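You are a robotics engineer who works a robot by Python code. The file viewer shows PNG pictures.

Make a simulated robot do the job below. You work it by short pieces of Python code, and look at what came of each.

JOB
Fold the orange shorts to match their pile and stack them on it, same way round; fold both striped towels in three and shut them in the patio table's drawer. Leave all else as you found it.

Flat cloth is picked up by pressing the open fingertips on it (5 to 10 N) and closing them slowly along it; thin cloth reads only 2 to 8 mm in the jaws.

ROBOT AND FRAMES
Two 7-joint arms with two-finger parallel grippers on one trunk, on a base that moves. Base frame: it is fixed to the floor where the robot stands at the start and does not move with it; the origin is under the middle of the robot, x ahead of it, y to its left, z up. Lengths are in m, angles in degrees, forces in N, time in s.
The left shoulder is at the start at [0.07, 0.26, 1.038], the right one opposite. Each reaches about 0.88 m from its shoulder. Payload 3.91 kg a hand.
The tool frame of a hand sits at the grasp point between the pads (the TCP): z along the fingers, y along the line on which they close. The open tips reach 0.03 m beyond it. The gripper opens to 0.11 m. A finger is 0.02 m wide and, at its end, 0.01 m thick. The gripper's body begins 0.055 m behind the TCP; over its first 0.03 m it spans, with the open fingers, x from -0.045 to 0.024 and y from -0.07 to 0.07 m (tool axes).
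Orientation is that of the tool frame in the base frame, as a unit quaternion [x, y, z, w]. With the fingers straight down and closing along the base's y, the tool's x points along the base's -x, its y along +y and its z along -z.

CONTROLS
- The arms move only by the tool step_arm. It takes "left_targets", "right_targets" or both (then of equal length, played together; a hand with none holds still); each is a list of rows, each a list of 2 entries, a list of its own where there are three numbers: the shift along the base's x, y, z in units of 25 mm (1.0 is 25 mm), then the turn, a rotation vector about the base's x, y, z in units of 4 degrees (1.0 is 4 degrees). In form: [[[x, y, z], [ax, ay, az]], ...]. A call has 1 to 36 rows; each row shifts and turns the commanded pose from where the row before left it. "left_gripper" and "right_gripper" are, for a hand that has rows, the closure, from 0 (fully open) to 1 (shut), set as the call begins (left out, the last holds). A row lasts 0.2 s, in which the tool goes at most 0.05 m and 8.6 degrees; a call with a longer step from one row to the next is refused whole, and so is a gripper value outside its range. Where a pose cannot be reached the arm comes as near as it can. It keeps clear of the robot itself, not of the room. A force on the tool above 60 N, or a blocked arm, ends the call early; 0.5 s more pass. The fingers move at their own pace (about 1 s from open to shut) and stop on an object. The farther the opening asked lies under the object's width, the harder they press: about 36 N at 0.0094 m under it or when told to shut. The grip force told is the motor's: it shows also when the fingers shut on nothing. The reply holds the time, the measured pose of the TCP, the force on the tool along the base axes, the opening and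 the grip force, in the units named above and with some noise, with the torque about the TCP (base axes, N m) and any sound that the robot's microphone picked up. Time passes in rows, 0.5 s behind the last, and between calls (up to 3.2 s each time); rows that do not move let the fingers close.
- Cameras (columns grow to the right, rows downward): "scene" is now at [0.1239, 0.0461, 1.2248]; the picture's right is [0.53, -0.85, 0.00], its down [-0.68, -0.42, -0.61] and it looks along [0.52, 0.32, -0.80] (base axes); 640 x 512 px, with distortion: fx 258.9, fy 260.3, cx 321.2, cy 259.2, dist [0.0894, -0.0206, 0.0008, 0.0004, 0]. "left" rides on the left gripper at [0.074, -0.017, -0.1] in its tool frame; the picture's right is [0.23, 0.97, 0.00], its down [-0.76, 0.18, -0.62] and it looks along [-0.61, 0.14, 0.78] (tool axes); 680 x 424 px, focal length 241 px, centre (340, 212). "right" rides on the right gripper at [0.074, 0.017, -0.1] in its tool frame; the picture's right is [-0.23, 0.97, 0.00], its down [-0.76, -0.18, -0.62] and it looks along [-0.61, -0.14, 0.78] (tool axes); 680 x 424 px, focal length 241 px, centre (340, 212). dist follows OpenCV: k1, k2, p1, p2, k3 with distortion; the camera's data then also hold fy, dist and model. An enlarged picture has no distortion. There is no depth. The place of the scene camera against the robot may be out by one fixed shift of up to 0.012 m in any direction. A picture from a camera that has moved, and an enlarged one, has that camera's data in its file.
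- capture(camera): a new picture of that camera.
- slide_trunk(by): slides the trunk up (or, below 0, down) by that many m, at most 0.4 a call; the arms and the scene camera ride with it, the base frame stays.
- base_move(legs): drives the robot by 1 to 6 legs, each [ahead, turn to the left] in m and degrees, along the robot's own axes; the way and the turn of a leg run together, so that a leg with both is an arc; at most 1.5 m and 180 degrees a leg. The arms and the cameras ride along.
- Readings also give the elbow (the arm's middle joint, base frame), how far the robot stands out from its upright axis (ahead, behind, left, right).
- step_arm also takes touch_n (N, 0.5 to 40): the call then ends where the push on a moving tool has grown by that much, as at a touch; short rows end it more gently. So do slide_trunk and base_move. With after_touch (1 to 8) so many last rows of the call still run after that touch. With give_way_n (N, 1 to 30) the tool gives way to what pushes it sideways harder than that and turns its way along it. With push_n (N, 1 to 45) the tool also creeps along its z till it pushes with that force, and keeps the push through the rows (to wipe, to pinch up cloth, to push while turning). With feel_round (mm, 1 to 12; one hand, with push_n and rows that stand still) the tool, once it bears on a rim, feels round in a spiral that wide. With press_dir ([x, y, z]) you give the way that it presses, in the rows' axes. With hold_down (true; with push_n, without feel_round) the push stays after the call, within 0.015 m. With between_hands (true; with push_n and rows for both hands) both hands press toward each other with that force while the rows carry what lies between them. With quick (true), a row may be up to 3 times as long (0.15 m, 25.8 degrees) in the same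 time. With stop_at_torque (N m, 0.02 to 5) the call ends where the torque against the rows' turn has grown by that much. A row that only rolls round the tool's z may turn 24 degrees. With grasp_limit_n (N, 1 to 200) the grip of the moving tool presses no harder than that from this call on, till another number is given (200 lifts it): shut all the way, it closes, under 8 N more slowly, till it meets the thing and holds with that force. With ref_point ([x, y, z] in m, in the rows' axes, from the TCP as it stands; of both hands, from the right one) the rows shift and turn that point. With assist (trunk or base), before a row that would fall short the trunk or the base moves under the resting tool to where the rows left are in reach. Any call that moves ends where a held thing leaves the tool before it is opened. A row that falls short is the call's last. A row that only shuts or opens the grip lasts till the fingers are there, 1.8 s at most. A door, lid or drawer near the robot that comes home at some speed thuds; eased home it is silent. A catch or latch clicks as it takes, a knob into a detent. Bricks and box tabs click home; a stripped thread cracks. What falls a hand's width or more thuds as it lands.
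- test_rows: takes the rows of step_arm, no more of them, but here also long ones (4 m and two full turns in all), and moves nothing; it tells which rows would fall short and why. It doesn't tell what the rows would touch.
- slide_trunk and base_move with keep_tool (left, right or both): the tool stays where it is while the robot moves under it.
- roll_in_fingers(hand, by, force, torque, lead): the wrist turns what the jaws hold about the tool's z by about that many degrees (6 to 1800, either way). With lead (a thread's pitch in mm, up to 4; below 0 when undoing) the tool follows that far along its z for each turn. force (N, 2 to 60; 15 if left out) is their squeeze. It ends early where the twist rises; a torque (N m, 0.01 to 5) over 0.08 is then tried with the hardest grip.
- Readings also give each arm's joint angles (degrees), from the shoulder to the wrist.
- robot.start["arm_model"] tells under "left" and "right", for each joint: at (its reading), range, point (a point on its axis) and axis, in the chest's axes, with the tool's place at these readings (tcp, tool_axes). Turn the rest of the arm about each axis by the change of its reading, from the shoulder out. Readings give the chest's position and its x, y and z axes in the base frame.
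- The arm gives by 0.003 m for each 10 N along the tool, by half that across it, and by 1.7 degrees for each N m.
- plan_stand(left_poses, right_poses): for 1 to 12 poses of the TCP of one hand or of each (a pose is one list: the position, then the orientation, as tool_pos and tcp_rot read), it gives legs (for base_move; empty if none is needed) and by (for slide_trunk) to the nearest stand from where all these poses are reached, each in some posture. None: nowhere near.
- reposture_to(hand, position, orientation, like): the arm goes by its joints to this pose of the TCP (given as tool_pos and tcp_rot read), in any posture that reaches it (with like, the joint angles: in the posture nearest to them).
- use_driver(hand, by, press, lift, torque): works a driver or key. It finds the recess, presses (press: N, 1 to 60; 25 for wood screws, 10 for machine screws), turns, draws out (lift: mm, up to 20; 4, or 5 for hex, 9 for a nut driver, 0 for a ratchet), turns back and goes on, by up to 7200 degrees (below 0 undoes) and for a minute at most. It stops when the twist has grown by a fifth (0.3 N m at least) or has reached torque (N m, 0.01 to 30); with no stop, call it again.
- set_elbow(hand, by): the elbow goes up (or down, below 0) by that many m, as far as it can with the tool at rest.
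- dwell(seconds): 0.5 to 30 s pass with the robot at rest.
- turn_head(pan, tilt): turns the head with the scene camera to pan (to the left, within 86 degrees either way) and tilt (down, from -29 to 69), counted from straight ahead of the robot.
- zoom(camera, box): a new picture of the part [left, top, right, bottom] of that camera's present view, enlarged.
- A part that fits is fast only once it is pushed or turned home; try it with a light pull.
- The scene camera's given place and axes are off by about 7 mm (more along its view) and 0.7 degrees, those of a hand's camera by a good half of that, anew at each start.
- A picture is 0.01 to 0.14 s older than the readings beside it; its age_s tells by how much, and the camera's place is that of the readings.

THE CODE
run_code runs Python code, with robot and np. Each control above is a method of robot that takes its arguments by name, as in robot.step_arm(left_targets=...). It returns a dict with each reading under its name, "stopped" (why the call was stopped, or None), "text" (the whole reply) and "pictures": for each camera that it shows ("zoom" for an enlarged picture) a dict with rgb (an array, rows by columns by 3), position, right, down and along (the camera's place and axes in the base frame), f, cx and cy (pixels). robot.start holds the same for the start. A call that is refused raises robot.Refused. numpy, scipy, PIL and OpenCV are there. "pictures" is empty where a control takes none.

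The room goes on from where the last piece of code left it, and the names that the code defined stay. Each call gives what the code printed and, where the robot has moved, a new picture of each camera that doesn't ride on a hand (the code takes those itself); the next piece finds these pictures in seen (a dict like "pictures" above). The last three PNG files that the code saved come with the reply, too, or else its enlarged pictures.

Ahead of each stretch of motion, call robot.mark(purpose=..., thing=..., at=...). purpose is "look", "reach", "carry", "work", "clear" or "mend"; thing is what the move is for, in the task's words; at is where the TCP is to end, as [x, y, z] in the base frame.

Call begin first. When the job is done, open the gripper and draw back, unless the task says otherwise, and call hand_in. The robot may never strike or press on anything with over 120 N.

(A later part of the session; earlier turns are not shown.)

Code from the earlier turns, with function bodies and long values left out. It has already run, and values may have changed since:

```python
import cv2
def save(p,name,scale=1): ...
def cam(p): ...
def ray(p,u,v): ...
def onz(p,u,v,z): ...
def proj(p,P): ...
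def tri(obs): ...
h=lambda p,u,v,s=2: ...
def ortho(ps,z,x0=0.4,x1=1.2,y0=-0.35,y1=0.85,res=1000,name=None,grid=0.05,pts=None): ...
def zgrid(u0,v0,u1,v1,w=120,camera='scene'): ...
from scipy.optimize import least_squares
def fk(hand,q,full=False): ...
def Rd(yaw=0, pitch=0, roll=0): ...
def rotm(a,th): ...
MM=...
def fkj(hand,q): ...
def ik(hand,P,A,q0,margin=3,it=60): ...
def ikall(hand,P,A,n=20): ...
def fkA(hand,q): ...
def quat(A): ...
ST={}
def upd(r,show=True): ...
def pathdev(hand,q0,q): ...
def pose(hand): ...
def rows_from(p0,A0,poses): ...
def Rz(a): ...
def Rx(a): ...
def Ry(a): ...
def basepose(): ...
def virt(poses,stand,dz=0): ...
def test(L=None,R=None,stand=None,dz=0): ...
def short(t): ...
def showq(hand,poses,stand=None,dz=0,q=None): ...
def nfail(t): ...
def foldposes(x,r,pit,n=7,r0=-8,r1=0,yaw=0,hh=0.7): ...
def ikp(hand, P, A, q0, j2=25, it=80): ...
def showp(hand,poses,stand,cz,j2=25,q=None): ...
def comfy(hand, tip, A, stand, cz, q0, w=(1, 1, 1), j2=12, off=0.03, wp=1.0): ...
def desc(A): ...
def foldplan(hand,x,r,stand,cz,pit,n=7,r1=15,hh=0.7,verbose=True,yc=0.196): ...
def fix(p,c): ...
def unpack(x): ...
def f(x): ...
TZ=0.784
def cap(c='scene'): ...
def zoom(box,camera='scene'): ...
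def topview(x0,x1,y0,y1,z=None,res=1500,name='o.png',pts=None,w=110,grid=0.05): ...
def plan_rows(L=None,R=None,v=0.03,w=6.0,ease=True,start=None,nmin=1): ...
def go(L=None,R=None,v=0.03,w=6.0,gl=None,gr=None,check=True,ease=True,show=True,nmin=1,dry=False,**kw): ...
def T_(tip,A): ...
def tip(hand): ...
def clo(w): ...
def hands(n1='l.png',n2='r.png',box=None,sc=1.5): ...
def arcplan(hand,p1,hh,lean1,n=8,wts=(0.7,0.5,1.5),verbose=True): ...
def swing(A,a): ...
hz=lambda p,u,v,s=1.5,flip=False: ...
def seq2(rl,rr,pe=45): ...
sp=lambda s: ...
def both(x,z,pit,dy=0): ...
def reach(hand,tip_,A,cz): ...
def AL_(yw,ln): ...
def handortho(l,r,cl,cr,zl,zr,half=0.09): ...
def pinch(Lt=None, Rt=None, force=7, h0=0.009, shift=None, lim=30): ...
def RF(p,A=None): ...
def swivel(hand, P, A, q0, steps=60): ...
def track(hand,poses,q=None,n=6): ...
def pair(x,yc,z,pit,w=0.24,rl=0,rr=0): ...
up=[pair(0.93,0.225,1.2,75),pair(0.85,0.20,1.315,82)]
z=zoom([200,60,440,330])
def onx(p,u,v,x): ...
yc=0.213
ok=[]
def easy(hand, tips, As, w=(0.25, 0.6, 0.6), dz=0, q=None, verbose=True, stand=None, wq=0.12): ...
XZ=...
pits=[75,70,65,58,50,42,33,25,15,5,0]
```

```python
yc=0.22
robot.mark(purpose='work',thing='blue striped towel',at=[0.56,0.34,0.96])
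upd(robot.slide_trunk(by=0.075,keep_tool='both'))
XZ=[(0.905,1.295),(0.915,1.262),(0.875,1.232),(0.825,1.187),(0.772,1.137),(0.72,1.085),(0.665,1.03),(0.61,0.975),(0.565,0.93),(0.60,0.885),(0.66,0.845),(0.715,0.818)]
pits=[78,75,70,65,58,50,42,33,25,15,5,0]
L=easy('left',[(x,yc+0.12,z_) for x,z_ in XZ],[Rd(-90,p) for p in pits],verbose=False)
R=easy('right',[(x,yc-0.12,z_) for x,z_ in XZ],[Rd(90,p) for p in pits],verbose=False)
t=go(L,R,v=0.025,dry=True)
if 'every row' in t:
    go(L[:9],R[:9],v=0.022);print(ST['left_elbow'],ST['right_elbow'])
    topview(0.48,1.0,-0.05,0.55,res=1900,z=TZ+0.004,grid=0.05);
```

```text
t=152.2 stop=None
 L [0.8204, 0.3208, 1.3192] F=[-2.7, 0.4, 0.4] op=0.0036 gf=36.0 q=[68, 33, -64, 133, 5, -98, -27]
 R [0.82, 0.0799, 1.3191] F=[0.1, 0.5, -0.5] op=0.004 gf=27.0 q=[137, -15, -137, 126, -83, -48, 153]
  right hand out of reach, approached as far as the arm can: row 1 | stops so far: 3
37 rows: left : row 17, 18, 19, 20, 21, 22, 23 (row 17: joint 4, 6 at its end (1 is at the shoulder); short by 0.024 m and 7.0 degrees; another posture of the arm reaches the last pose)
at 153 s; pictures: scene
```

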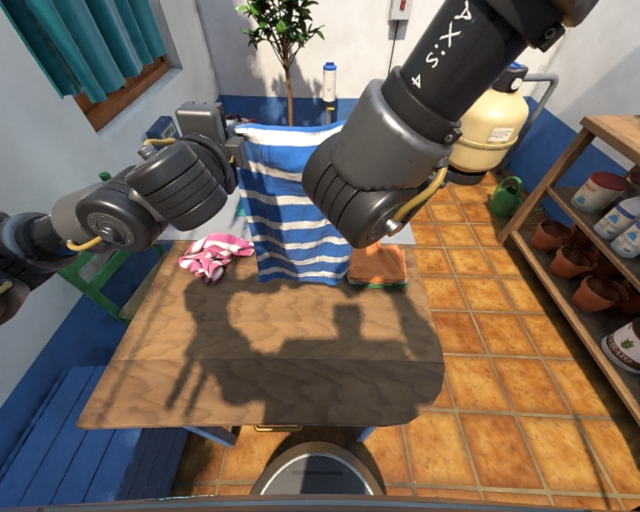

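```python
print(basepose())
def tryvar(XZ,pits,yc,w=0.24,yaws=(0,8,-8,16),rolls=(0,8,-8),hands_=('left',)):
    for yw in yaws:
        for ro in rolls:
            L=easy('left',[(x,yc+w/2,z_) for x,z_ in XZ],[Rz(yw)@Rd(-90,p,ro) for p in pits],verbose=False)
            R=easy('right',[(x,yc-w/2,z_) for x,z_ in XZ],[Rd(90,p) for p in pits],verbose=False)
            rows=plan_rows(L,R,0.028,6.5);t=robot.test_rows(**rows)['text'];print(yw,ro,len(rows['left_targets']),short(t))
easy('left',[(x,yc+0.12,z_) for x,z_ in XZ],[Rd(-90,p) for p in pits]);
tryvar(XZ,pits,yc)
```

```text
(array([0.2421, 0.167 , 1.3378]), np.float64(-0.2922059421087734))
   l [0.905 0.34  1.295] [ 65.  35. -63. 123.   6. -87. -28.] 0.0 lean x  81 y   1 yaw  -90 ytilt  81 [0.62 0.62 1.21]
   l [0.915 0.34  1.262] [ 62.  34. -63. 121.   6. -84. -29.] 0.0 lean x  79 y   1 yaw  -90 ytilt  79 [0.61 0.62 1.2 ]
   l [0.875 0.34  1.232] [ 58.  35. -63. 128.   8. -90. -30.] 0.0 lean x  75 y   0 yaw  -90 ytilt  75 [0.6  0.62 1.18]
   l [0.825 0.34  1.187] [  53.   34.  -63.  134.   12. -101.  -34.] 0.0 lean x  65 y   2 yaw  -90 ytilt  66 [0.59 0.61 1.15]
   l [0.772 0.34  1.137] [  47.   36.  -65.  141.   11. -103.  -31.] 0.0 lean x  60 y  -1 yaw  -90 ytilt  60 [0.56 0.63 1.13]
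   l [0.72  0.34  1.085] [  43.   34.  -69.  143.   20. -113.  -36.] 0.003 lean x  47 y   2 yaw  -90 ytilt  47 [0.55 0.61 1.1 ]
   l [0.665 0.34  1.03 ] [  59.   35. -102.  143.   68. -114.  -54.] 0.012 lean x  29 y  -4 yaw  -89 ytilt  29 [0.59 0.62 1.16]
   l [0.61  0.34  0.975] [  56.   33. -112.  143.   69. -114.  -47.] 0.011 lean x  20 y  -1 yaw  -90 ytilt  20 [0.58 0.61 1.14]
   l [0.565 0.34  0.93 ] [  52.   32. -117.  143.   68. -113.  -43.] 0.002 lean x  14 y   0 yaw  -90 ytilt  14 [0.57 0.6  1.12]
   l [0.6   0.34  0.885] [  47.   33. -116.  134.   68. -101.  -46.] 0.0 lean x  21 y   1 yaw  -90 ytilt  21 [0.55 0.61 1.1 ]
   l [0.66  0.34  0.845] [  37.   30. -101.  118.   68.  -95.  -58.] 0.0 lean x  27 y   5 yaw  -90 ytilt  27 [0.51 0.59 1.06]
   l [0.715 0.34  0.818] [  22.   16.  -61.   99.   67. -101.  -95.] 0.0 lean x  15 y   7 yaw  -89 ytilt  15 [0.47 0.51 1.  ]
0 0 33 left : row 17, 18, 19, 20, 21, 22, 23 (row 17: joint 4, 6 at its end (1 is at the shoulder); short by 0.023 m and 6.0 degrees; another posture of the arm reaches the last pose)
0 8 33 left : row 16, 17, 18, 19, 20, 21, 22, 23, 25, 27, 28, 29, 31, 32, 33 (row 16: the arm would meet the robot's body; short by 0.023 m and 6.0 degrees; another posture of the arm reaches the last pose)
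0 -8 32 left : row 16, 17, 18, 19, 20, 21, 22 (row 16: the arm would meet the robot's body; short by 0.027 m and 6.0 degrees; another posture of the arm reaches the last pose)
8 0 33 left : row 8, 9, 10, 11, 12, 13, 14, 15, 16, 17, 18, 19, 20, 21, 22, 23 (row 8: the arm would meet the robot's body; short by 0.008 m and 1.0 degrees; another posture of the arm reaches the last pose)
8 8 34 left : row 8, 9, 10, 11, 12, 13, 14, 15, 16, 17, 18, 19, 20, 21, 22, 23, 24 (row 8: the arm would meet the robot's body; short by 0.005 m and 0.0 degrees; another posture of the arm reaches the last pose)
8 -8 33 left : row 15, 16, 17, 18, 19, 20, 21, 22, 23 (row 15: the arm would meet the robot's body; short by 0.006 m and 1.0 degrees; another posture of the arm reaches the last pose)
-8 0 32 left : row 16, 17, 18, 19, 20, 21, 22 (row 16: joint 4, 6 at its end (1 is at the shoulder); short by 0.01 m and 2.0 degrees; another posture of the arm reaches the last pose)
-8 8 33 left : row 17, 18, 19, 20, 21, 22, 23 (row 17: the arm would meet the robot's body; short by 0.023 m and 6.0 degrees; another posture of the arm reaches the last pose)
Traceback (most recent call last):
  File "code79", line 10, in <module>
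    tryvar(XZ,pits,yc)
    ~~~~~~^^^^^^^^^^^^
  File "code79", line 8, in tryvar
    rows=plan_rows(L,R,0.028,6.5);t=robot.test_rows(**rows)['text'];print(yw,ro,len(rows['left_targets']),short(t))
                                    ~~~~~~~~~~~~~~~^^^^^^^^
Refused: the rows must be a list of 1 to 36 entries
at 153 s; pictures: scene
```

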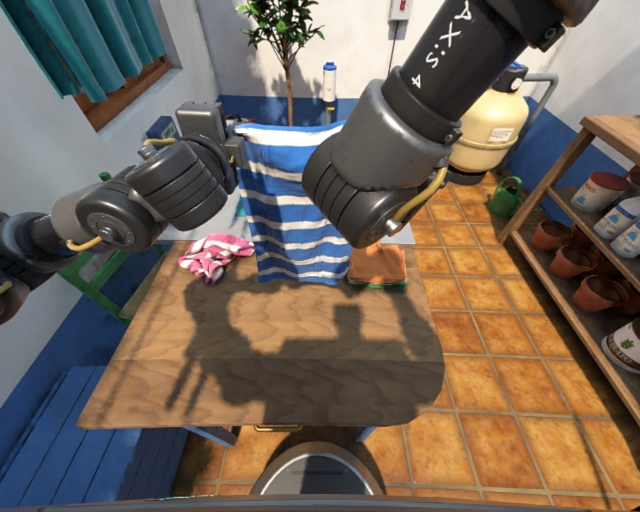

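```python
upd(robot.base_move(legs=[[-0.08,0]],keep_tool='both'));print(basepose())
pits=[78,75,72,67,62,55,47,38,30,20,8,0]
L=easy('left',[(x,yc+0.12,z_) for x,z_ in XZ],[Rd(-90,p) for p in pits],verbose=True)
R=easy('right',[(x,yc-0.12,z_) for x,z_ in XZ],[Rd(90,p) for p in pits],verbose=False)
t=go(L,R,v=0.028,dry=True)
if 'every row' in t:
    go(L[:9],R[:9],v=0.022);print(ST['left_elbow'],ST['right_elbow'])
    topview(0.48,1.0,-0.05,0.55,res=1900,z=TZ+0.004,grid=0.05);
```

```text
t=155.5 stop=None
 L [0.8225, 0.3205, 1.3191] F=[-2.6, 0.5, 0.7] op=0.0036 gf=36.0 q=[64, 28, -56, 118, 5, -85, -35]
 R [0.8225, 0.0795, 1.3185] F=[0.0, 0.5, -0.7] op=0.004 gf=27.4 q=[132, -5, -137, 110, -64, -51, 120]
  stops so far: 3
(array([0.1643, 0.1674, 1.3373]), np.float64(-0.2922059421087734))
   l [0.905 0.34  1.295] [ 62.  28. -53. 107.   3. -75. -35.] 0.0 lean x  81 y   1 yaw  -90 ytilt  81 [0.55 0.58 1.19]
   l [0.915 0.34  1.262] [ 59.  27. -51. 104.   1. -73. -35.] 0.0 lean x  78 y   1 yaw  -90 ytilt  79 [0.55 0.57 1.17]
   l [0.875 0.34  1.232] [ 54.  28. -51. 112.   1. -78. -34.] 0.0 lean x  75 y   0 yaw  -90 ytilt  75 [0.53 0.58 1.15]
   l [0.825 0.34  1.187] [ 48.  30. -51. 120.   1. -84. -34.] 0.0 lean x  70 y   0 yaw  -90 ytilt  70 [0.5  0.59 1.13]
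   l [0.772 0.34  1.137] [ 42.  32. -53. 128.   2. -90. -33.] 0.0 lean x  64 y   0 yaw  -90 ytilt  64 [0.48 0.6  1.1 ]
   l [0.72  0.34  1.085] [ 36.  32. -54. 132.   4. -96. -33.] 0.0 lean x  56 y   1 yaw  -90 ytilt  56 [0.45 0.61 1.08]
   l [0.665 0.34  1.03 ] [  30.   32.  -56.  135.    7. -101.  -35.] 0.0 lean x  46 y   2 yaw  -90 ytilt  46 [0.42 0.6  1.05]
   l [0.61  0.34  0.975] [  22.   33.  -58.  137.    9. -102.  -35.] 0.0 lean x  38 y   1 yaw  -90 ytilt  38 [0.38 0.61 1.04]
   l [0.565 0.34  0.93 ] [  16.   33.  -60.  136.   12. -102.  -36.] 0.0 lean x  31 y   1 yaw  -90 ytilt  31 [0.34 0.61 1.02]
   l [0.6   0.34  0.885] [ 13.  29. -55. 125.  15. -94. -44.] 0.0 lean x  30 y   2 yaw  -90 ytilt  30 [0.33 0.59 1.01]
   l [0.66  0.34  0.845] [ 11.  14. -36. 108.  12. -92. -63.] 0.0 lean x  23 y   4 yaw  -89 ytilt  23 [0.33 0.5  0.98]
   l [0.715 0.34  0.818] [ 19.  -0. -17.  86.   7. -96. -79.] 0.0 lean x   9 y   2 yaw  -89 ytilt   9 [0.38 0.42 0.99]
33 rows: every row is in reach
t=163.0 stop=None
 L [0.549, 0.3388, 0.9563] F=[-1.4, 0.2, 0.9] op=0.0036 gf=35.7 q=[18, 34, -62, 136, 13, -102, -36]
 R [0.5539, 0.0988, 0.9587] F=[0.1, 0.2, -0.2] op=0.004 gf=27.3 q=[93, -3, -126, 124, -68, -35, 126]
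  left joints allow a turn about the tool's z of: [140.0, 0.0] | right joints allow a turn about the tool's z of: [40.0, -300.0] | stops so far: 3
[0.349, 0.613, 1.027] [0.609, -0.049, 1.339]
at 163 s; pictures: scene, o.png
```

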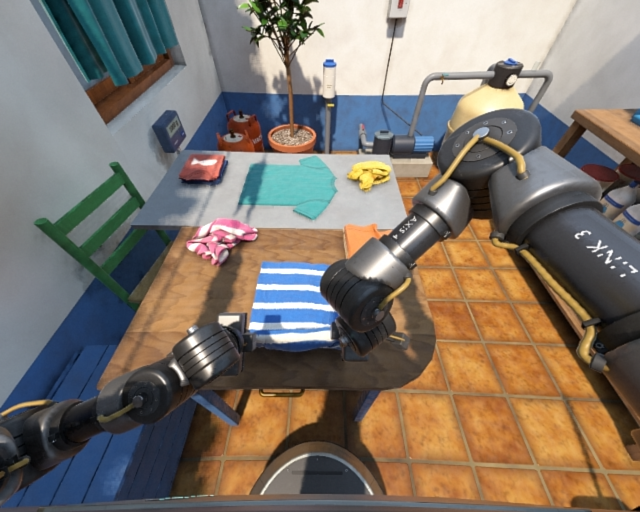

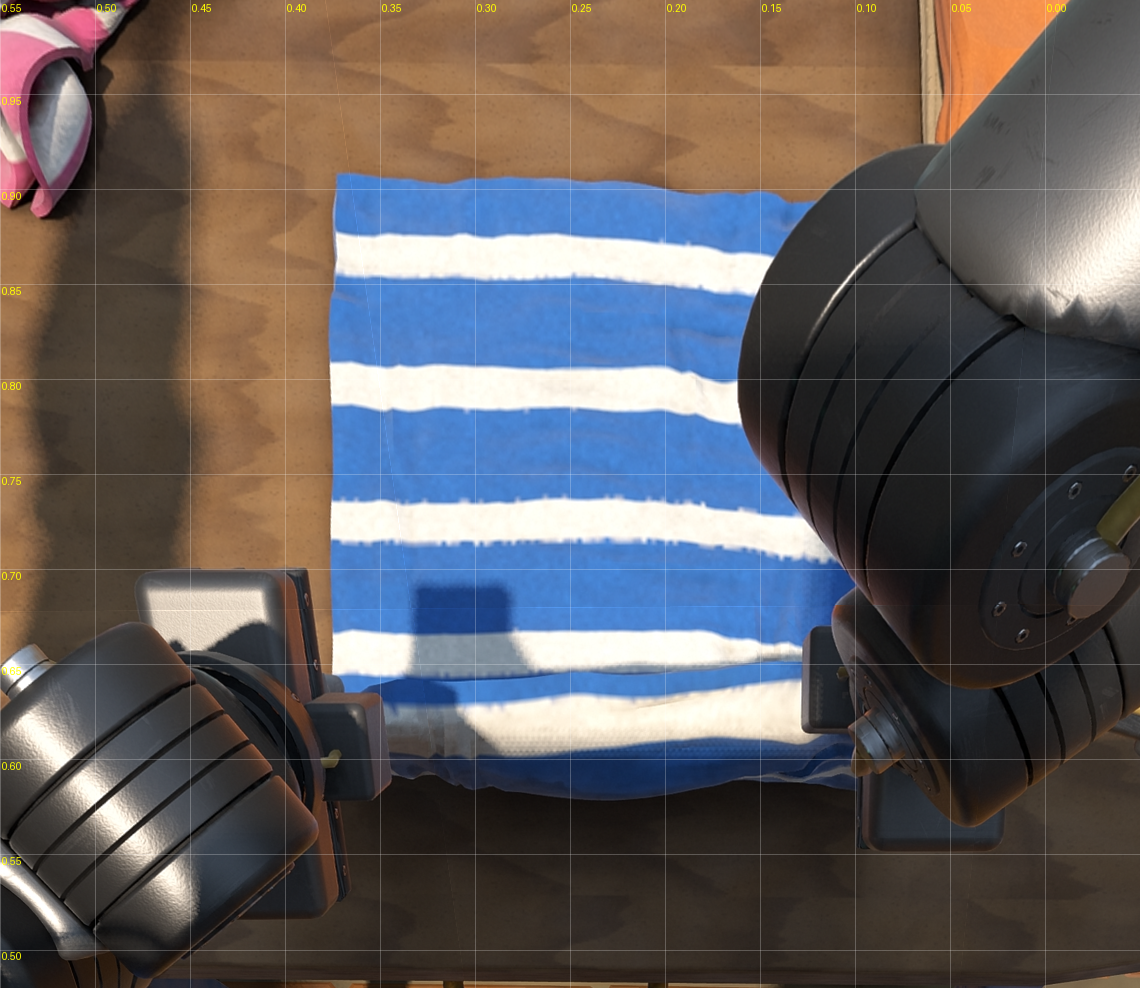

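```python
l,r=hands()
ortho([r],TZ+0.004,0.5,0.95,0.0,0.45,2000,'o.png',grid=0.02);
```

```text
at 163 s; pictures: l.png, r.png, o.png
```

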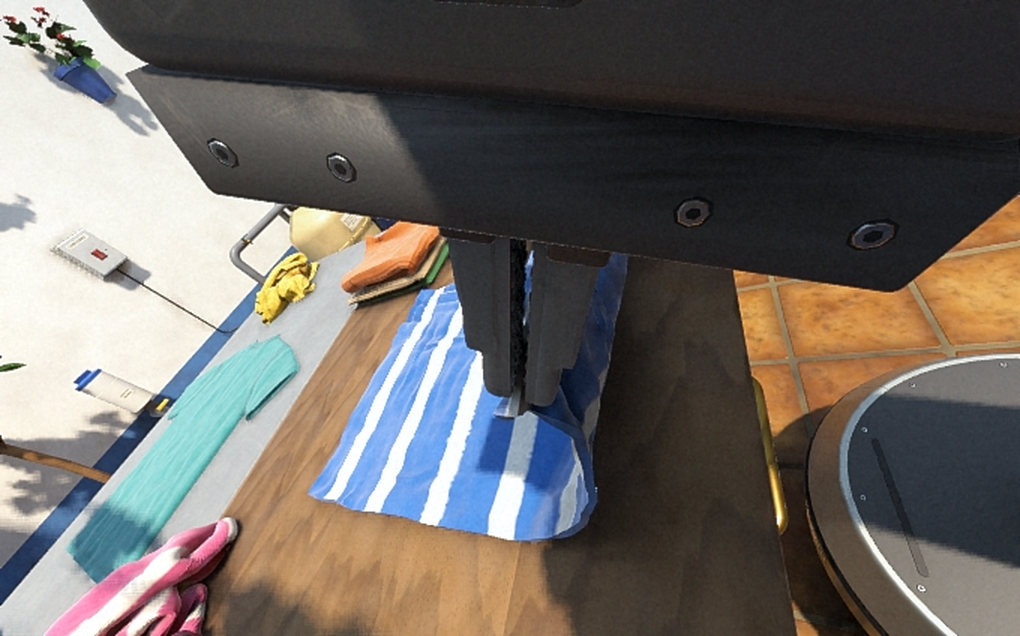

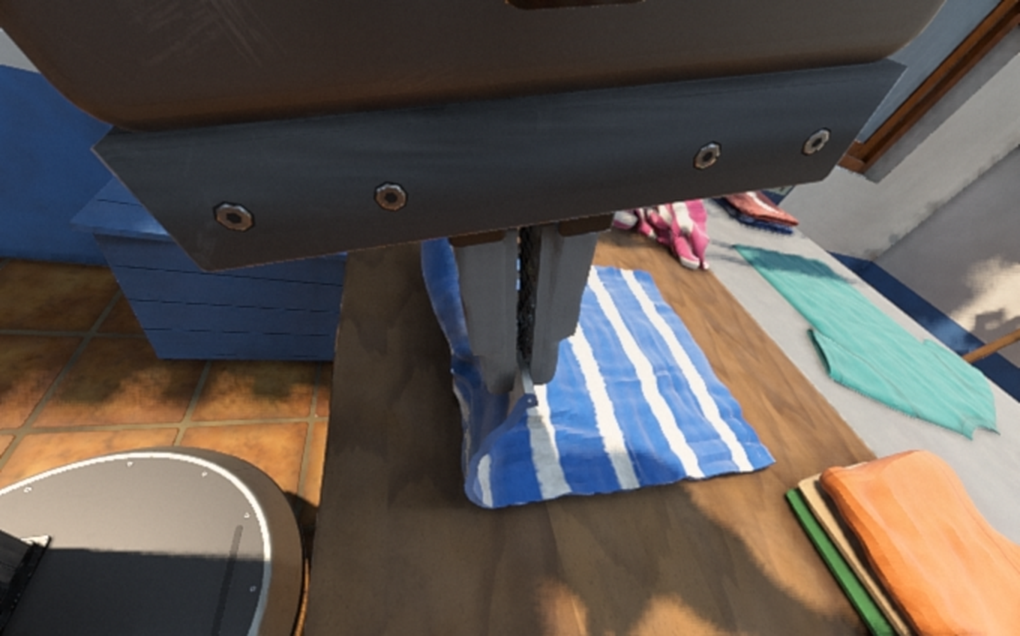

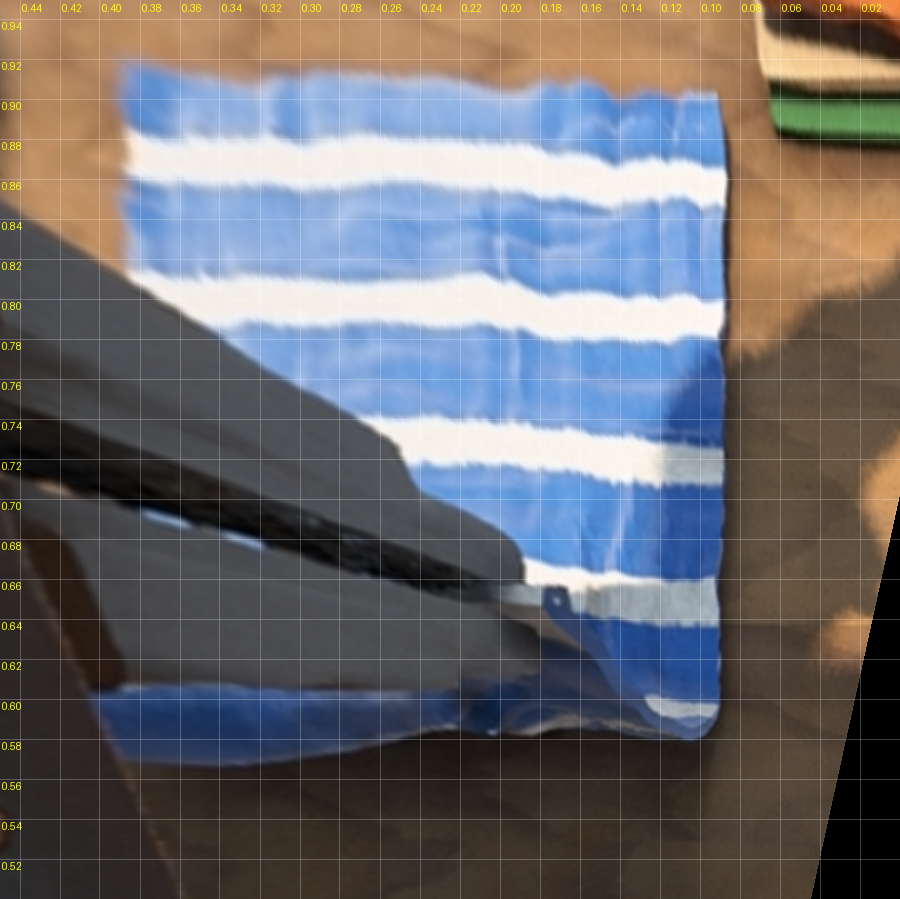

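```python
XZ2=[(0.605,0.903),(0.655,0.865),(0.69,0.828),(0.70,0.804)]
L=easy('left',[(x,y,z_) for (x,z_),y in zip(XZ2,(0.346,0.352,0.354,0.354))],[Rd(-90,p) for p in (22,10,0,-5)],verbose=True)
R=easy('right',[(x,y-0.241,z_) for (x,z_),y in zip(XZ2,(0.346,0.352,0.354,0.354))],[Rd(90,p) for p in (15,8,0,-5)],verbose=True)
robot.mark(purpose='work',thing='blue striped towel',at=L[-1][0].tolist())
go(L,R,v=0.018)
l,r=hands()
topview(0.48,1.0,-0.05,0.55,res=1900,z=TZ+0.007,grid=0.05);
```

```text
l [0.605 0.346 0.903] [ 16.  31. -57. 127.  17. -95. -44.] 0.0 lean x  32 y   2 yaw  -90 ytilt  32 [0.34 0.6  1.02]
   l [0.655 0.352 0.865] [ 11.  18. -40. 113.  17. -93. -63.] 0.0 lean x  26 y   4 yaw  -89 ytilt  26 [0.33 0.53 0.98]
   l [0.69  0.354 0.828] [  16.    3.  -20.   93.   13. -100.  -82.] 0.0 lean x   9 y   3 yaw  -89 ytilt   9 [0.37 0.43 0.98]
   l [0.7   0.354 0.804] [  20.   -2.  -13.   81.   11. -101.  -88.] 0.0 lean x   0 y   1 yaw  -90 ytilt   0 [0.39 0.41 0.99]
   r [0.605 0.105 0.903] [  90.   -3. -127.  113.  -64.  -32.  115.] 0.0 lean x  20 y  -0 yaw   90 ytilt -20 [ 0.61 -0.05  1.32]
   r [0.655 0.111 0.865] [  87.   -1. -129.   97.  -54.  -23.   97.] 0.0 lean x  16 y  -0 yaw   89 ytilt -16 [ 0.61 -0.07  1.3 ]
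   r [0.69  0.113 0.828] [  83.   -1. -130.   80.  -49.  -10.   84.] 0.0 lean x   9 y   0 yaw   89 ytilt  -9 [ 0.6  -0.06  1.27]
   r [0.7   0.113 0.804] [  80.   -3. -130.   68.  -48.    1.   76.] 0.0 lean x   4 y   1 yaw   90 ytilt  -4 [ 0.6  -0.05  1.25]
t=166.8 stop=None
 L [0.6998, 0.3537, 0.8344] F=[-0.3, -0.4, -0.3] op=0.0036 gf=35.8 q=[21, -1, -15, 80, 19, -101, -94]
 R [0.6973, 0.1129, 0.8345] F=[-0.1, 0.0, 0.2] op=0.004 gf=26.9 q=[78, -1, -125, 68, -52, -3, 73]
  left joints allow a turn about the tool's z of: [150.0, -70.0] | right joints allow a turn about the tool's z of: [250.0, -260.0] | stops so far: 3
at 167 s; pictures: scene, l.png, r.png, o.png
```

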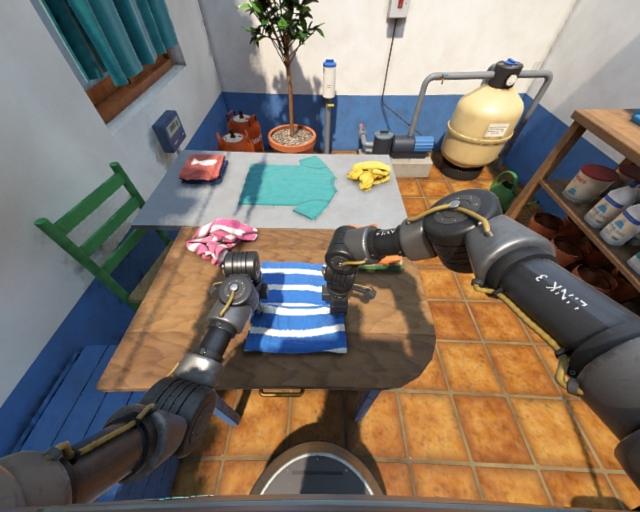

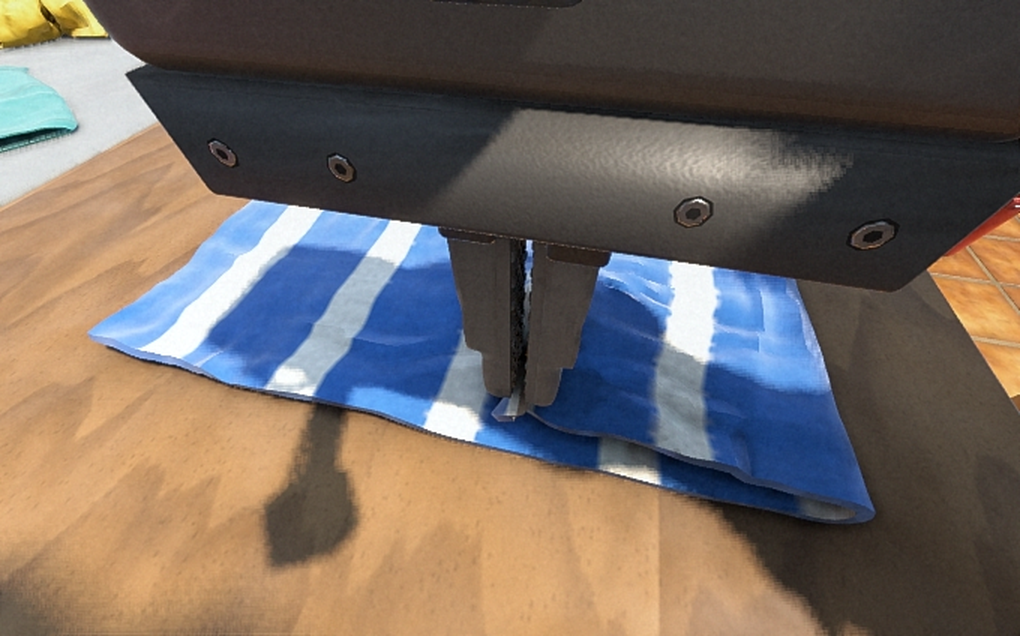

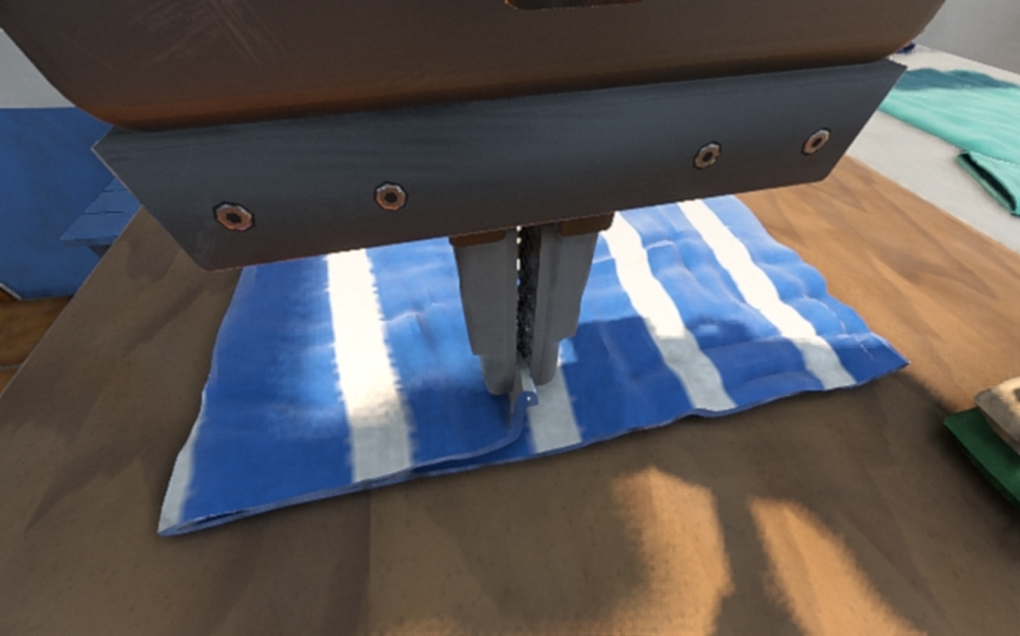

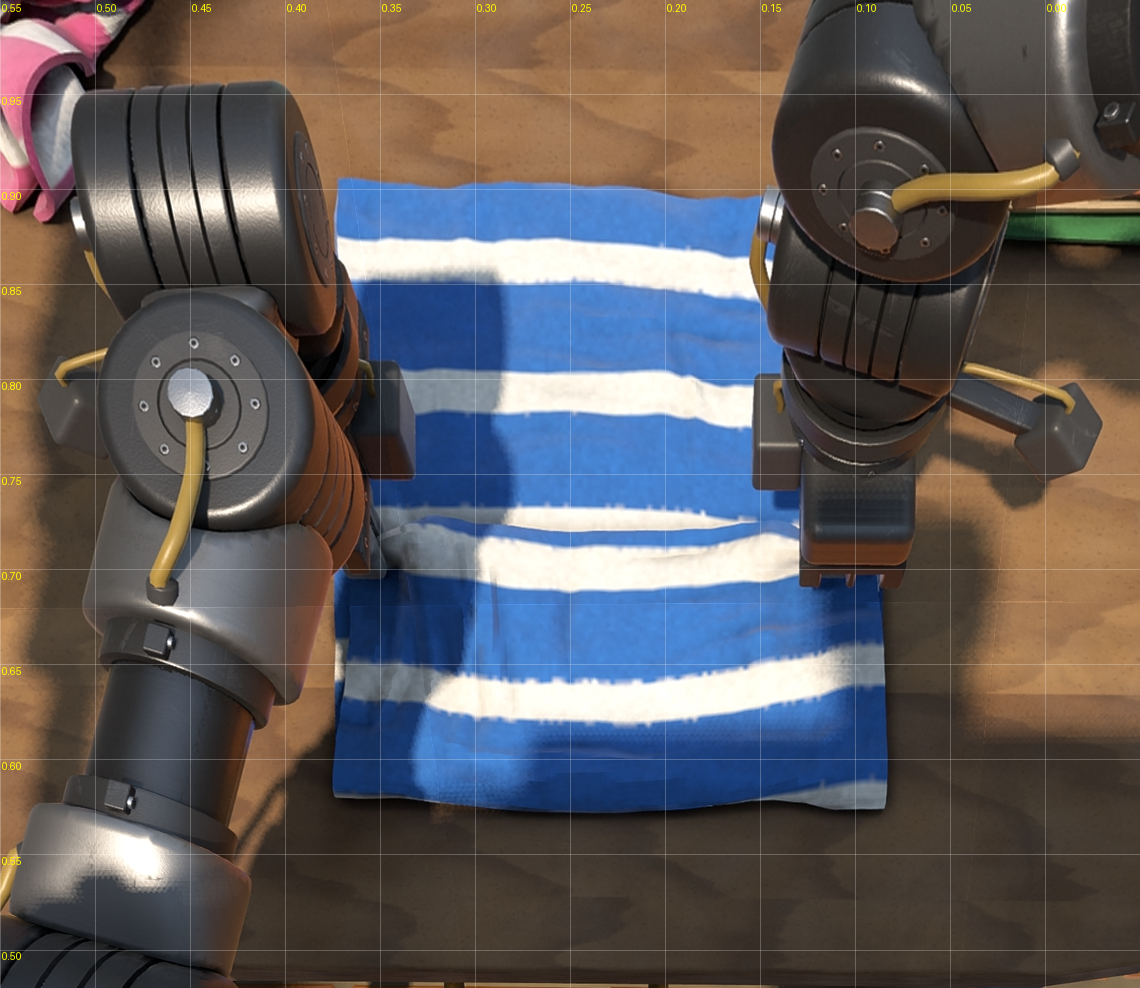

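```python
AL=pose('left')[1];AR=pose('right')[1]
go([T_([0.707,0.355,0.800],AL)],[T_([0.705,0.113,0.800],AR)],v=0.006,show=False)
robot.mark(purpose='clear',thing='blue striped towel',at=[0.78,0.352,0.87])
L=[T_([0.722,0.355,0.800],AL),T_([0.748,0.355,0.802],AL),T_([0.79,0.352,0.835],Rd(-90,2))]
R=[T_([0.720,0.113,0.800],AR),T_([0.746,0.113,0.802],AR),T_([0.785,0.112,0.835],Rd(90,2,8))]
go(L,R,v=0.012,gl=clo(0.042),gr=clo(0.042),ease=False)
c,hd=basepose()
for bx,dz in((0.265,0),(0.265,-0.04)):
    for rr in(10,20):
        print(bx,dz,rr,short(test([T_([0.895,0.35,TZ+0.04],Rd(-90,0,0)),T_([0.895,0.35,TZ-0.003],Rd(-90,0,0))],[T_([0.887,0.112,TZ+0.04],Rd(90,0,rr)),T_([0.887,0.112,TZ-0.003],Rd(90,0,rr))],(bx,c[1],hd),dz)))
```

```text
t=170.4 stop=None
 L [0.7885, 0.3516, 0.8657] F=[-0.4, -0.4, -0.2] op=0.0416 gf=0.1 q=[35, -4, -10, 62, 15, -96, -94]
 R [0.7839, 0.1082, 0.8646] F=[-0.1, -0.1, -0.2] op=0.0419 gf=0.1 q=[78, -4, -125, 43, -49, 18, 58]
  left joints allow a turn about the tool's z of: [240.0, -210.0] | right joints allow a turn about the tool's z of: [250.0, -250.0] | stops so far: 3
0.265 0 10 every row is in reach
0.265 0 20 every row is in reach
0.265 -0.04 10 every row is in reach
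0.265 -0.04 20 every row is in reach
at 170 s; pictures: scene
```

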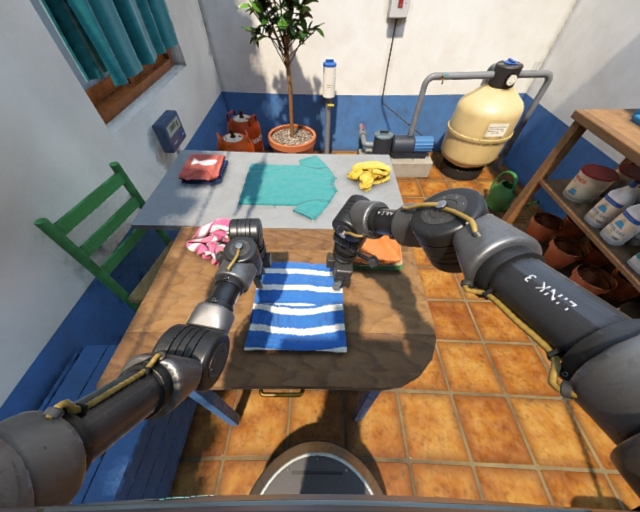

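```python
robot.mark(purpose='reach',thing='blue striped towel',at=[0.89,0.35,0.865])
upd(robot.base_move(legs=[[0.10,0]]));print(basepose())
l,r=hands();handortho(l,r,(0.87,0.34),(0.87,0.12),TZ+0.004,TZ+0.004)
```

```text
t=172.2 stop=None
 L [0.8898, 0.3513, 0.8646] F=[-0.6, -0.3, 0.2] op=0.0416 gf=0.2 q=[35, -4, -10, 62, 15, -96, -94]
 R [0.8855, 0.1068, 0.8639] F=[-0.1, -0.2, 0.1] op=0.0419 gf=0.1 q=[78, -4, -125, 43, -49, 18, 58]
  stops so far: 3
(array([0.2648, 0.1665, 1.3373]), np.float64(-0.2922059421087734))
at 172 s; pictures: scene, xl.png, xr.png, o2.png
```

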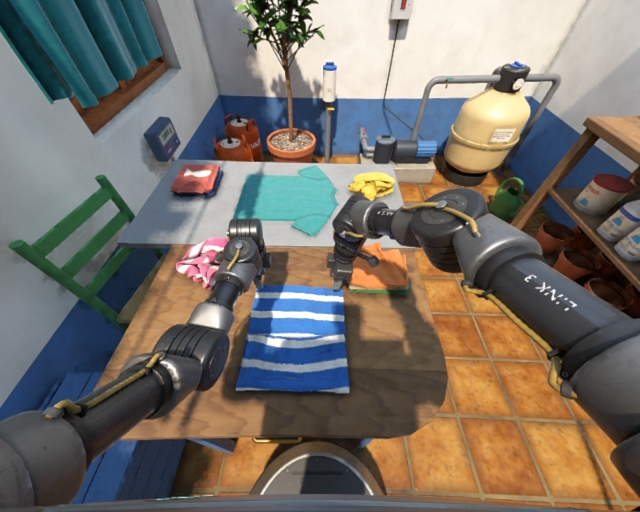

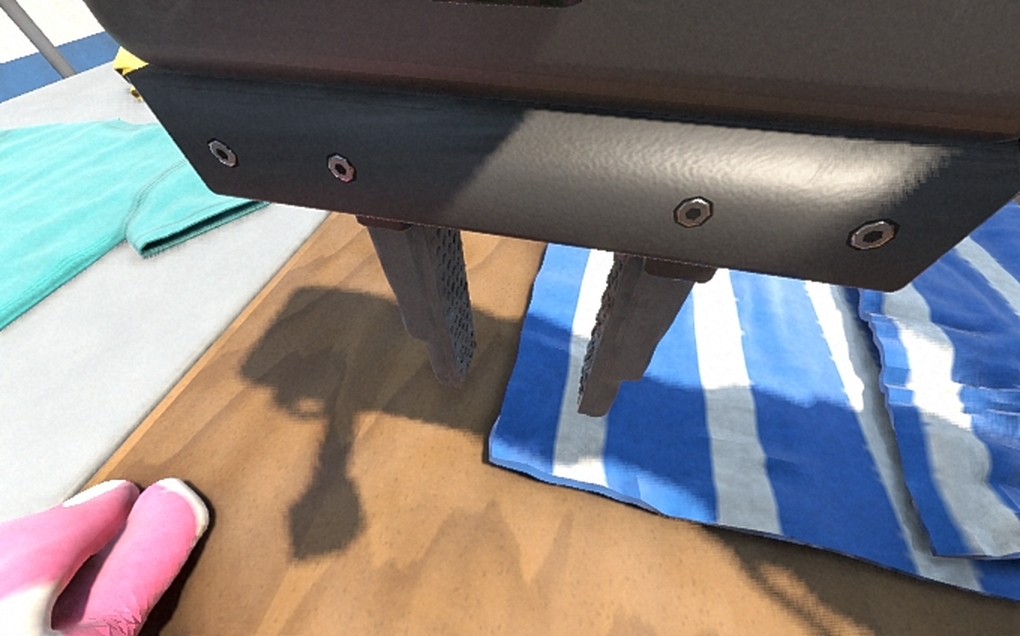

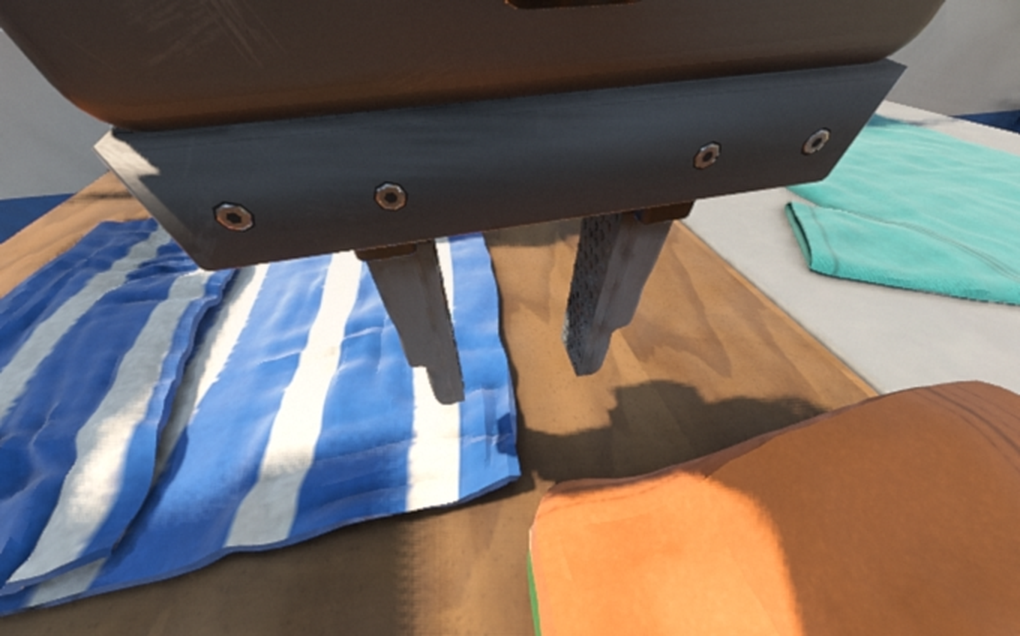

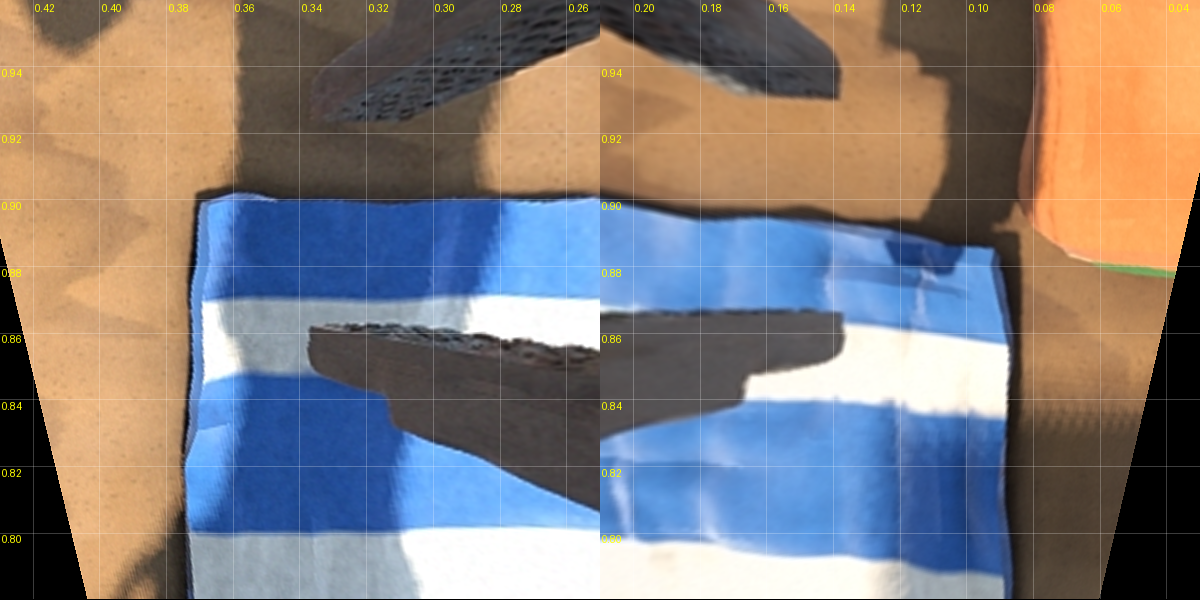

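```python
AL=Rd(-90,0,0);AR=Rd(90,0,8)
go([T_([0.893,0.351,TZ+0.022],AL)],[T_([0.882,0.113,TZ+0.022],AR)],gl=clo(0.033),gr=clo(0.033),v=0.015,show=False)
pinch(([0.893,0.351,TZ],AL),([0.882,0.113,TZ],AR))
l,r=hands(box=[180,40,500,240])
```

```text
pressed [(array([0.8926, 0.3511, 0.7842]), [-1.4, 0.4, 3.7]), (array([0.8816, 0.1124, 0.7845]), [0.2, 0.0, 2.0])]
t=177.9 stop=None
 L [0.8921, 0.3509, 0.8138] F=[-1.2, 0.4, 7.2] op=0.0043 gf=31.7 q=[38, -6, -6, 46, 12, -85, -94]
 R [0.8818, 0.1089, 0.8136] F=[-0.7, -0.6, 5.3] op=0.0025 gf=35.6 q=[68, -14, -138, 20, -44, 32, 57]
  left joints allow a turn about the tool's z of: [150.0, -320.0] | right joints allow a turn about the tool's z of: [120.0, -240.0] | stops so far: 3
at 178 s; pictures: scene, l.png, r.png
```

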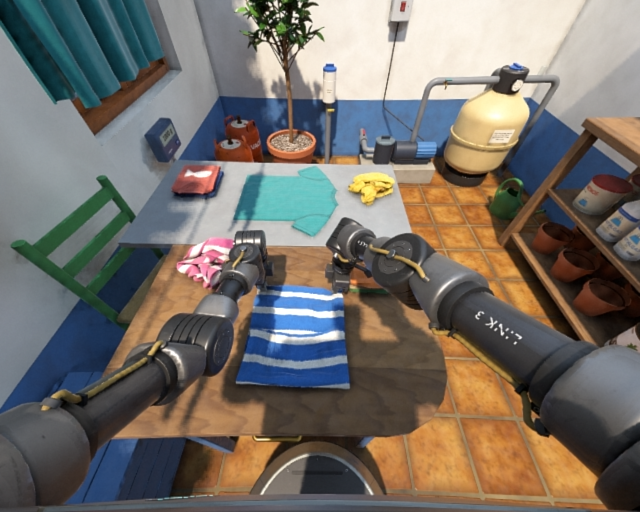

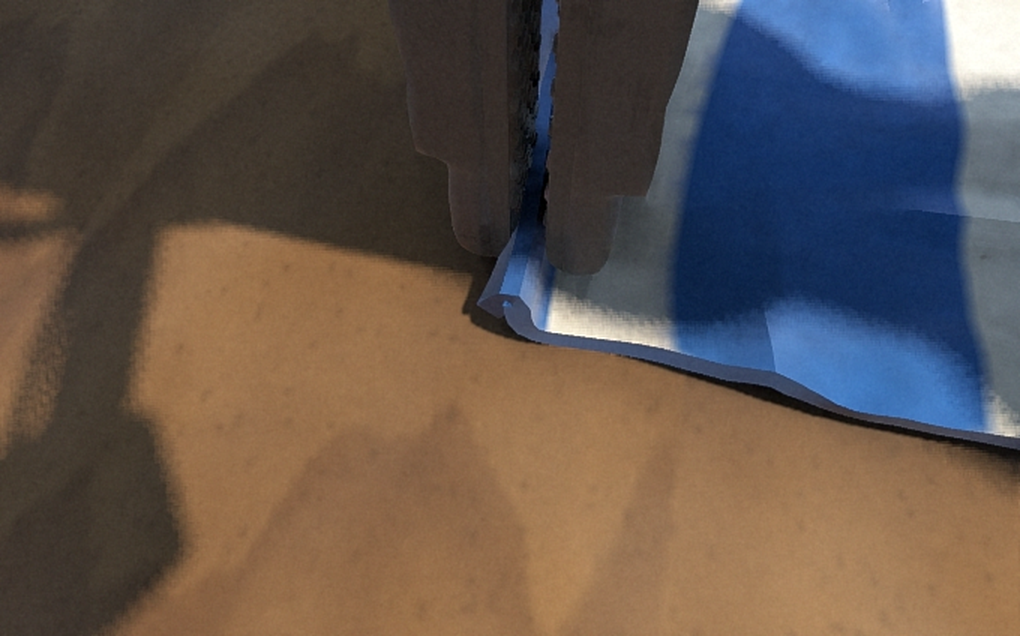

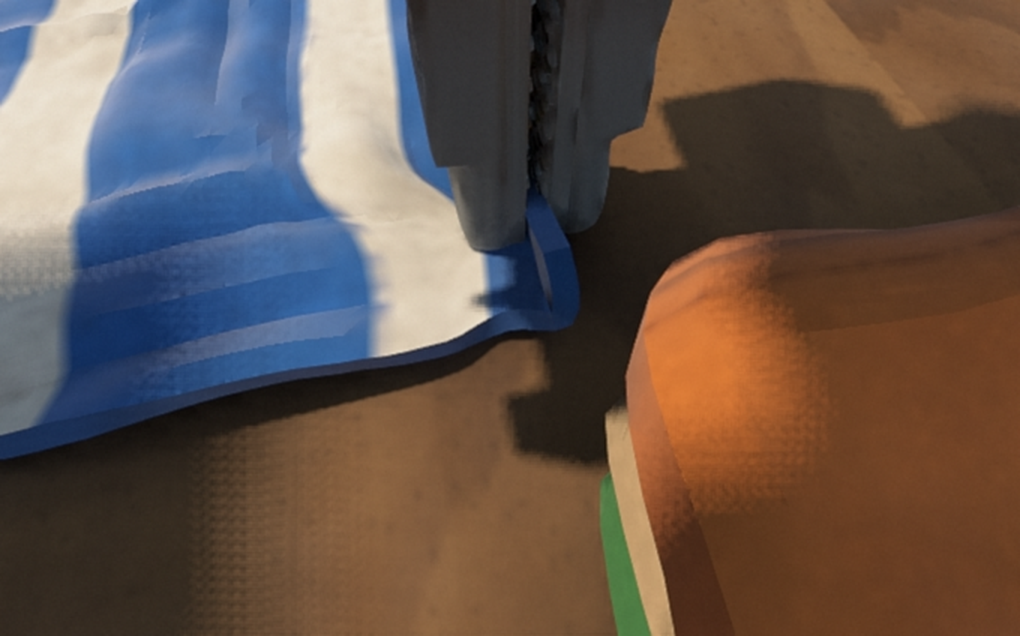

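```python
topview(0.48,1.0,-0.05,0.55,res=1900,z=TZ+0.007,grid=0.02);
def arc_tips(p0,p1,hh,n=8):
    p0=np.array(p0);p1=np.array(p1)
    return [p0+(p1-p0)*(1-np.cos(np.pi*s))/2+[0,0,hh*np.sin(np.pi*s)] for s in np.linspace(0,1,n+1)[1:]]
pits=[5,14,22,28,32,35,38,40]
L=easy('left',arc_tips(tip('left'),[0.622,0.352,TZ+0.026],0.095),[Rd(-90,p) for p in pits])
R=easy('right',arc_tips(tip('right'),[0.617,0.113,TZ+0.026],0.095),[Rd(90,p,4) for p in pits])
go(L,R,v=0.02,dry=True)
```

```text
l [0.882 0.351 0.821] [ 32.  -4. -11.  64.  10. -93. -89.] 0.0 lean x   4 y   1 yaw  -90 ytilt   4 [0.56 0.39 1.04]
   l [0.852 0.351 0.855] [ 25.  -2. -13.  83.  11. -98. -88.] 0.0 lean x  10 y  -0 yaw  -90 ytilt  10 [0.52 0.41 1.01]
   l [0.809 0.351 0.88 ] [ 15.   2. -17. 102.  12. -99. -84.] 0.0 lean x  18 y  -0 yaw  -90 ytilt  18 [0.46 0.43 0.98]
   l [0.757 0.351 0.892] [  7.   8. -22. 116.  12. -98. -78.] 0.0 lean x  23 y  -1 yaw  -90 ytilt  23 [0.41 0.46 0.97]
   l [0.705 0.352 0.89 ] [  0.  13. -27. 125.  10. -95. -71.] 0.0 lean x  26 y  -2 yaw  -90 ytilt  26 [0.36 0.5  0.97]
   l [0.662 0.352 0.873] [ -5.  19. -31. 128.   8. -92. -63.] 0.0 lean x  26 y  -2 yaw  -90 ytilt  26 [0.33 0.53 0.97]
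   l [0.632 0.352 0.845] [ -8.  23. -35. 128.   7. -86. -56.] 0.0 lean x  25 y  -3 yaw  -90 ytilt  25 [0.31 0.56 0.98]
   l [0.622 0.352 0.81 ] [ -8.  27. -40. 123.   9. -80. -52.] 0.0 lean x  25 y  -3 yaw  -90 ytilt  25 [0.31 0.58 0.99]
   r [0.872 0.113 0.821] [  77.   -4. -125.   46.  -49.   13.   59.] 0.0 lean x   3 y   7 yaw   90 ytilt  -3 [ 0.69 -0.05  1.24]
   r [0.843 0.113 0.855] [  82.   -0. -122.   64.  -53.    4.   68.] 0.0 lean x   4 y   4 yaw   90 ytilt  -4 [ 0.7  -0.07  1.27]
   r [0.8   0.113 0.88 ] [  86.    5. -120.   86.  -54.  -12.   81.] 0.0 lean x  10 y   3 yaw   90 ytilt -10 [ 0.71 -0.1   1.29]
   r [0.749 0.113 0.892] [  86.    5. -121.  103.  -58.  -29.   95.] 0.0 lean x  18 y   4 yaw   89 ytilt -18 [ 0.71 -0.11  1.3 ]
   r [0.699 0.113 0.89 ] [  85.    2. -124.  114.  -64.  -40.  110.] 0.0 lean x  22 y   4 yaw   89 ytilt -22 [ 0.71 -0.08  1.29]
   r [0.656 0.113 0.873] [  82.   -3. -128.  118.  -68.  -47.  122.] 0.0 lean x  23 y   5 yaw   89 ytilt -23 [ 0.7  -0.05  1.26]
   r [0.627 0.113 0.845] [  76.   -3. -129.  118.  -68.  -52.  123.] 0.0 lean x  23 y   6 yaw   88 ytilt -23 [ 0.69 -0.05  1.23]
   r [0.617 0.113 0.81 ] [  69.   -3. -131.  113.  -68.  -60.  121.] 0.0 lean x  25 y   6 yaw   88 ytilt -25 [ 0.67 -0.05  1.18]
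23 rows: every row is in reach
at 178 s; pictures: scene, o.png
```

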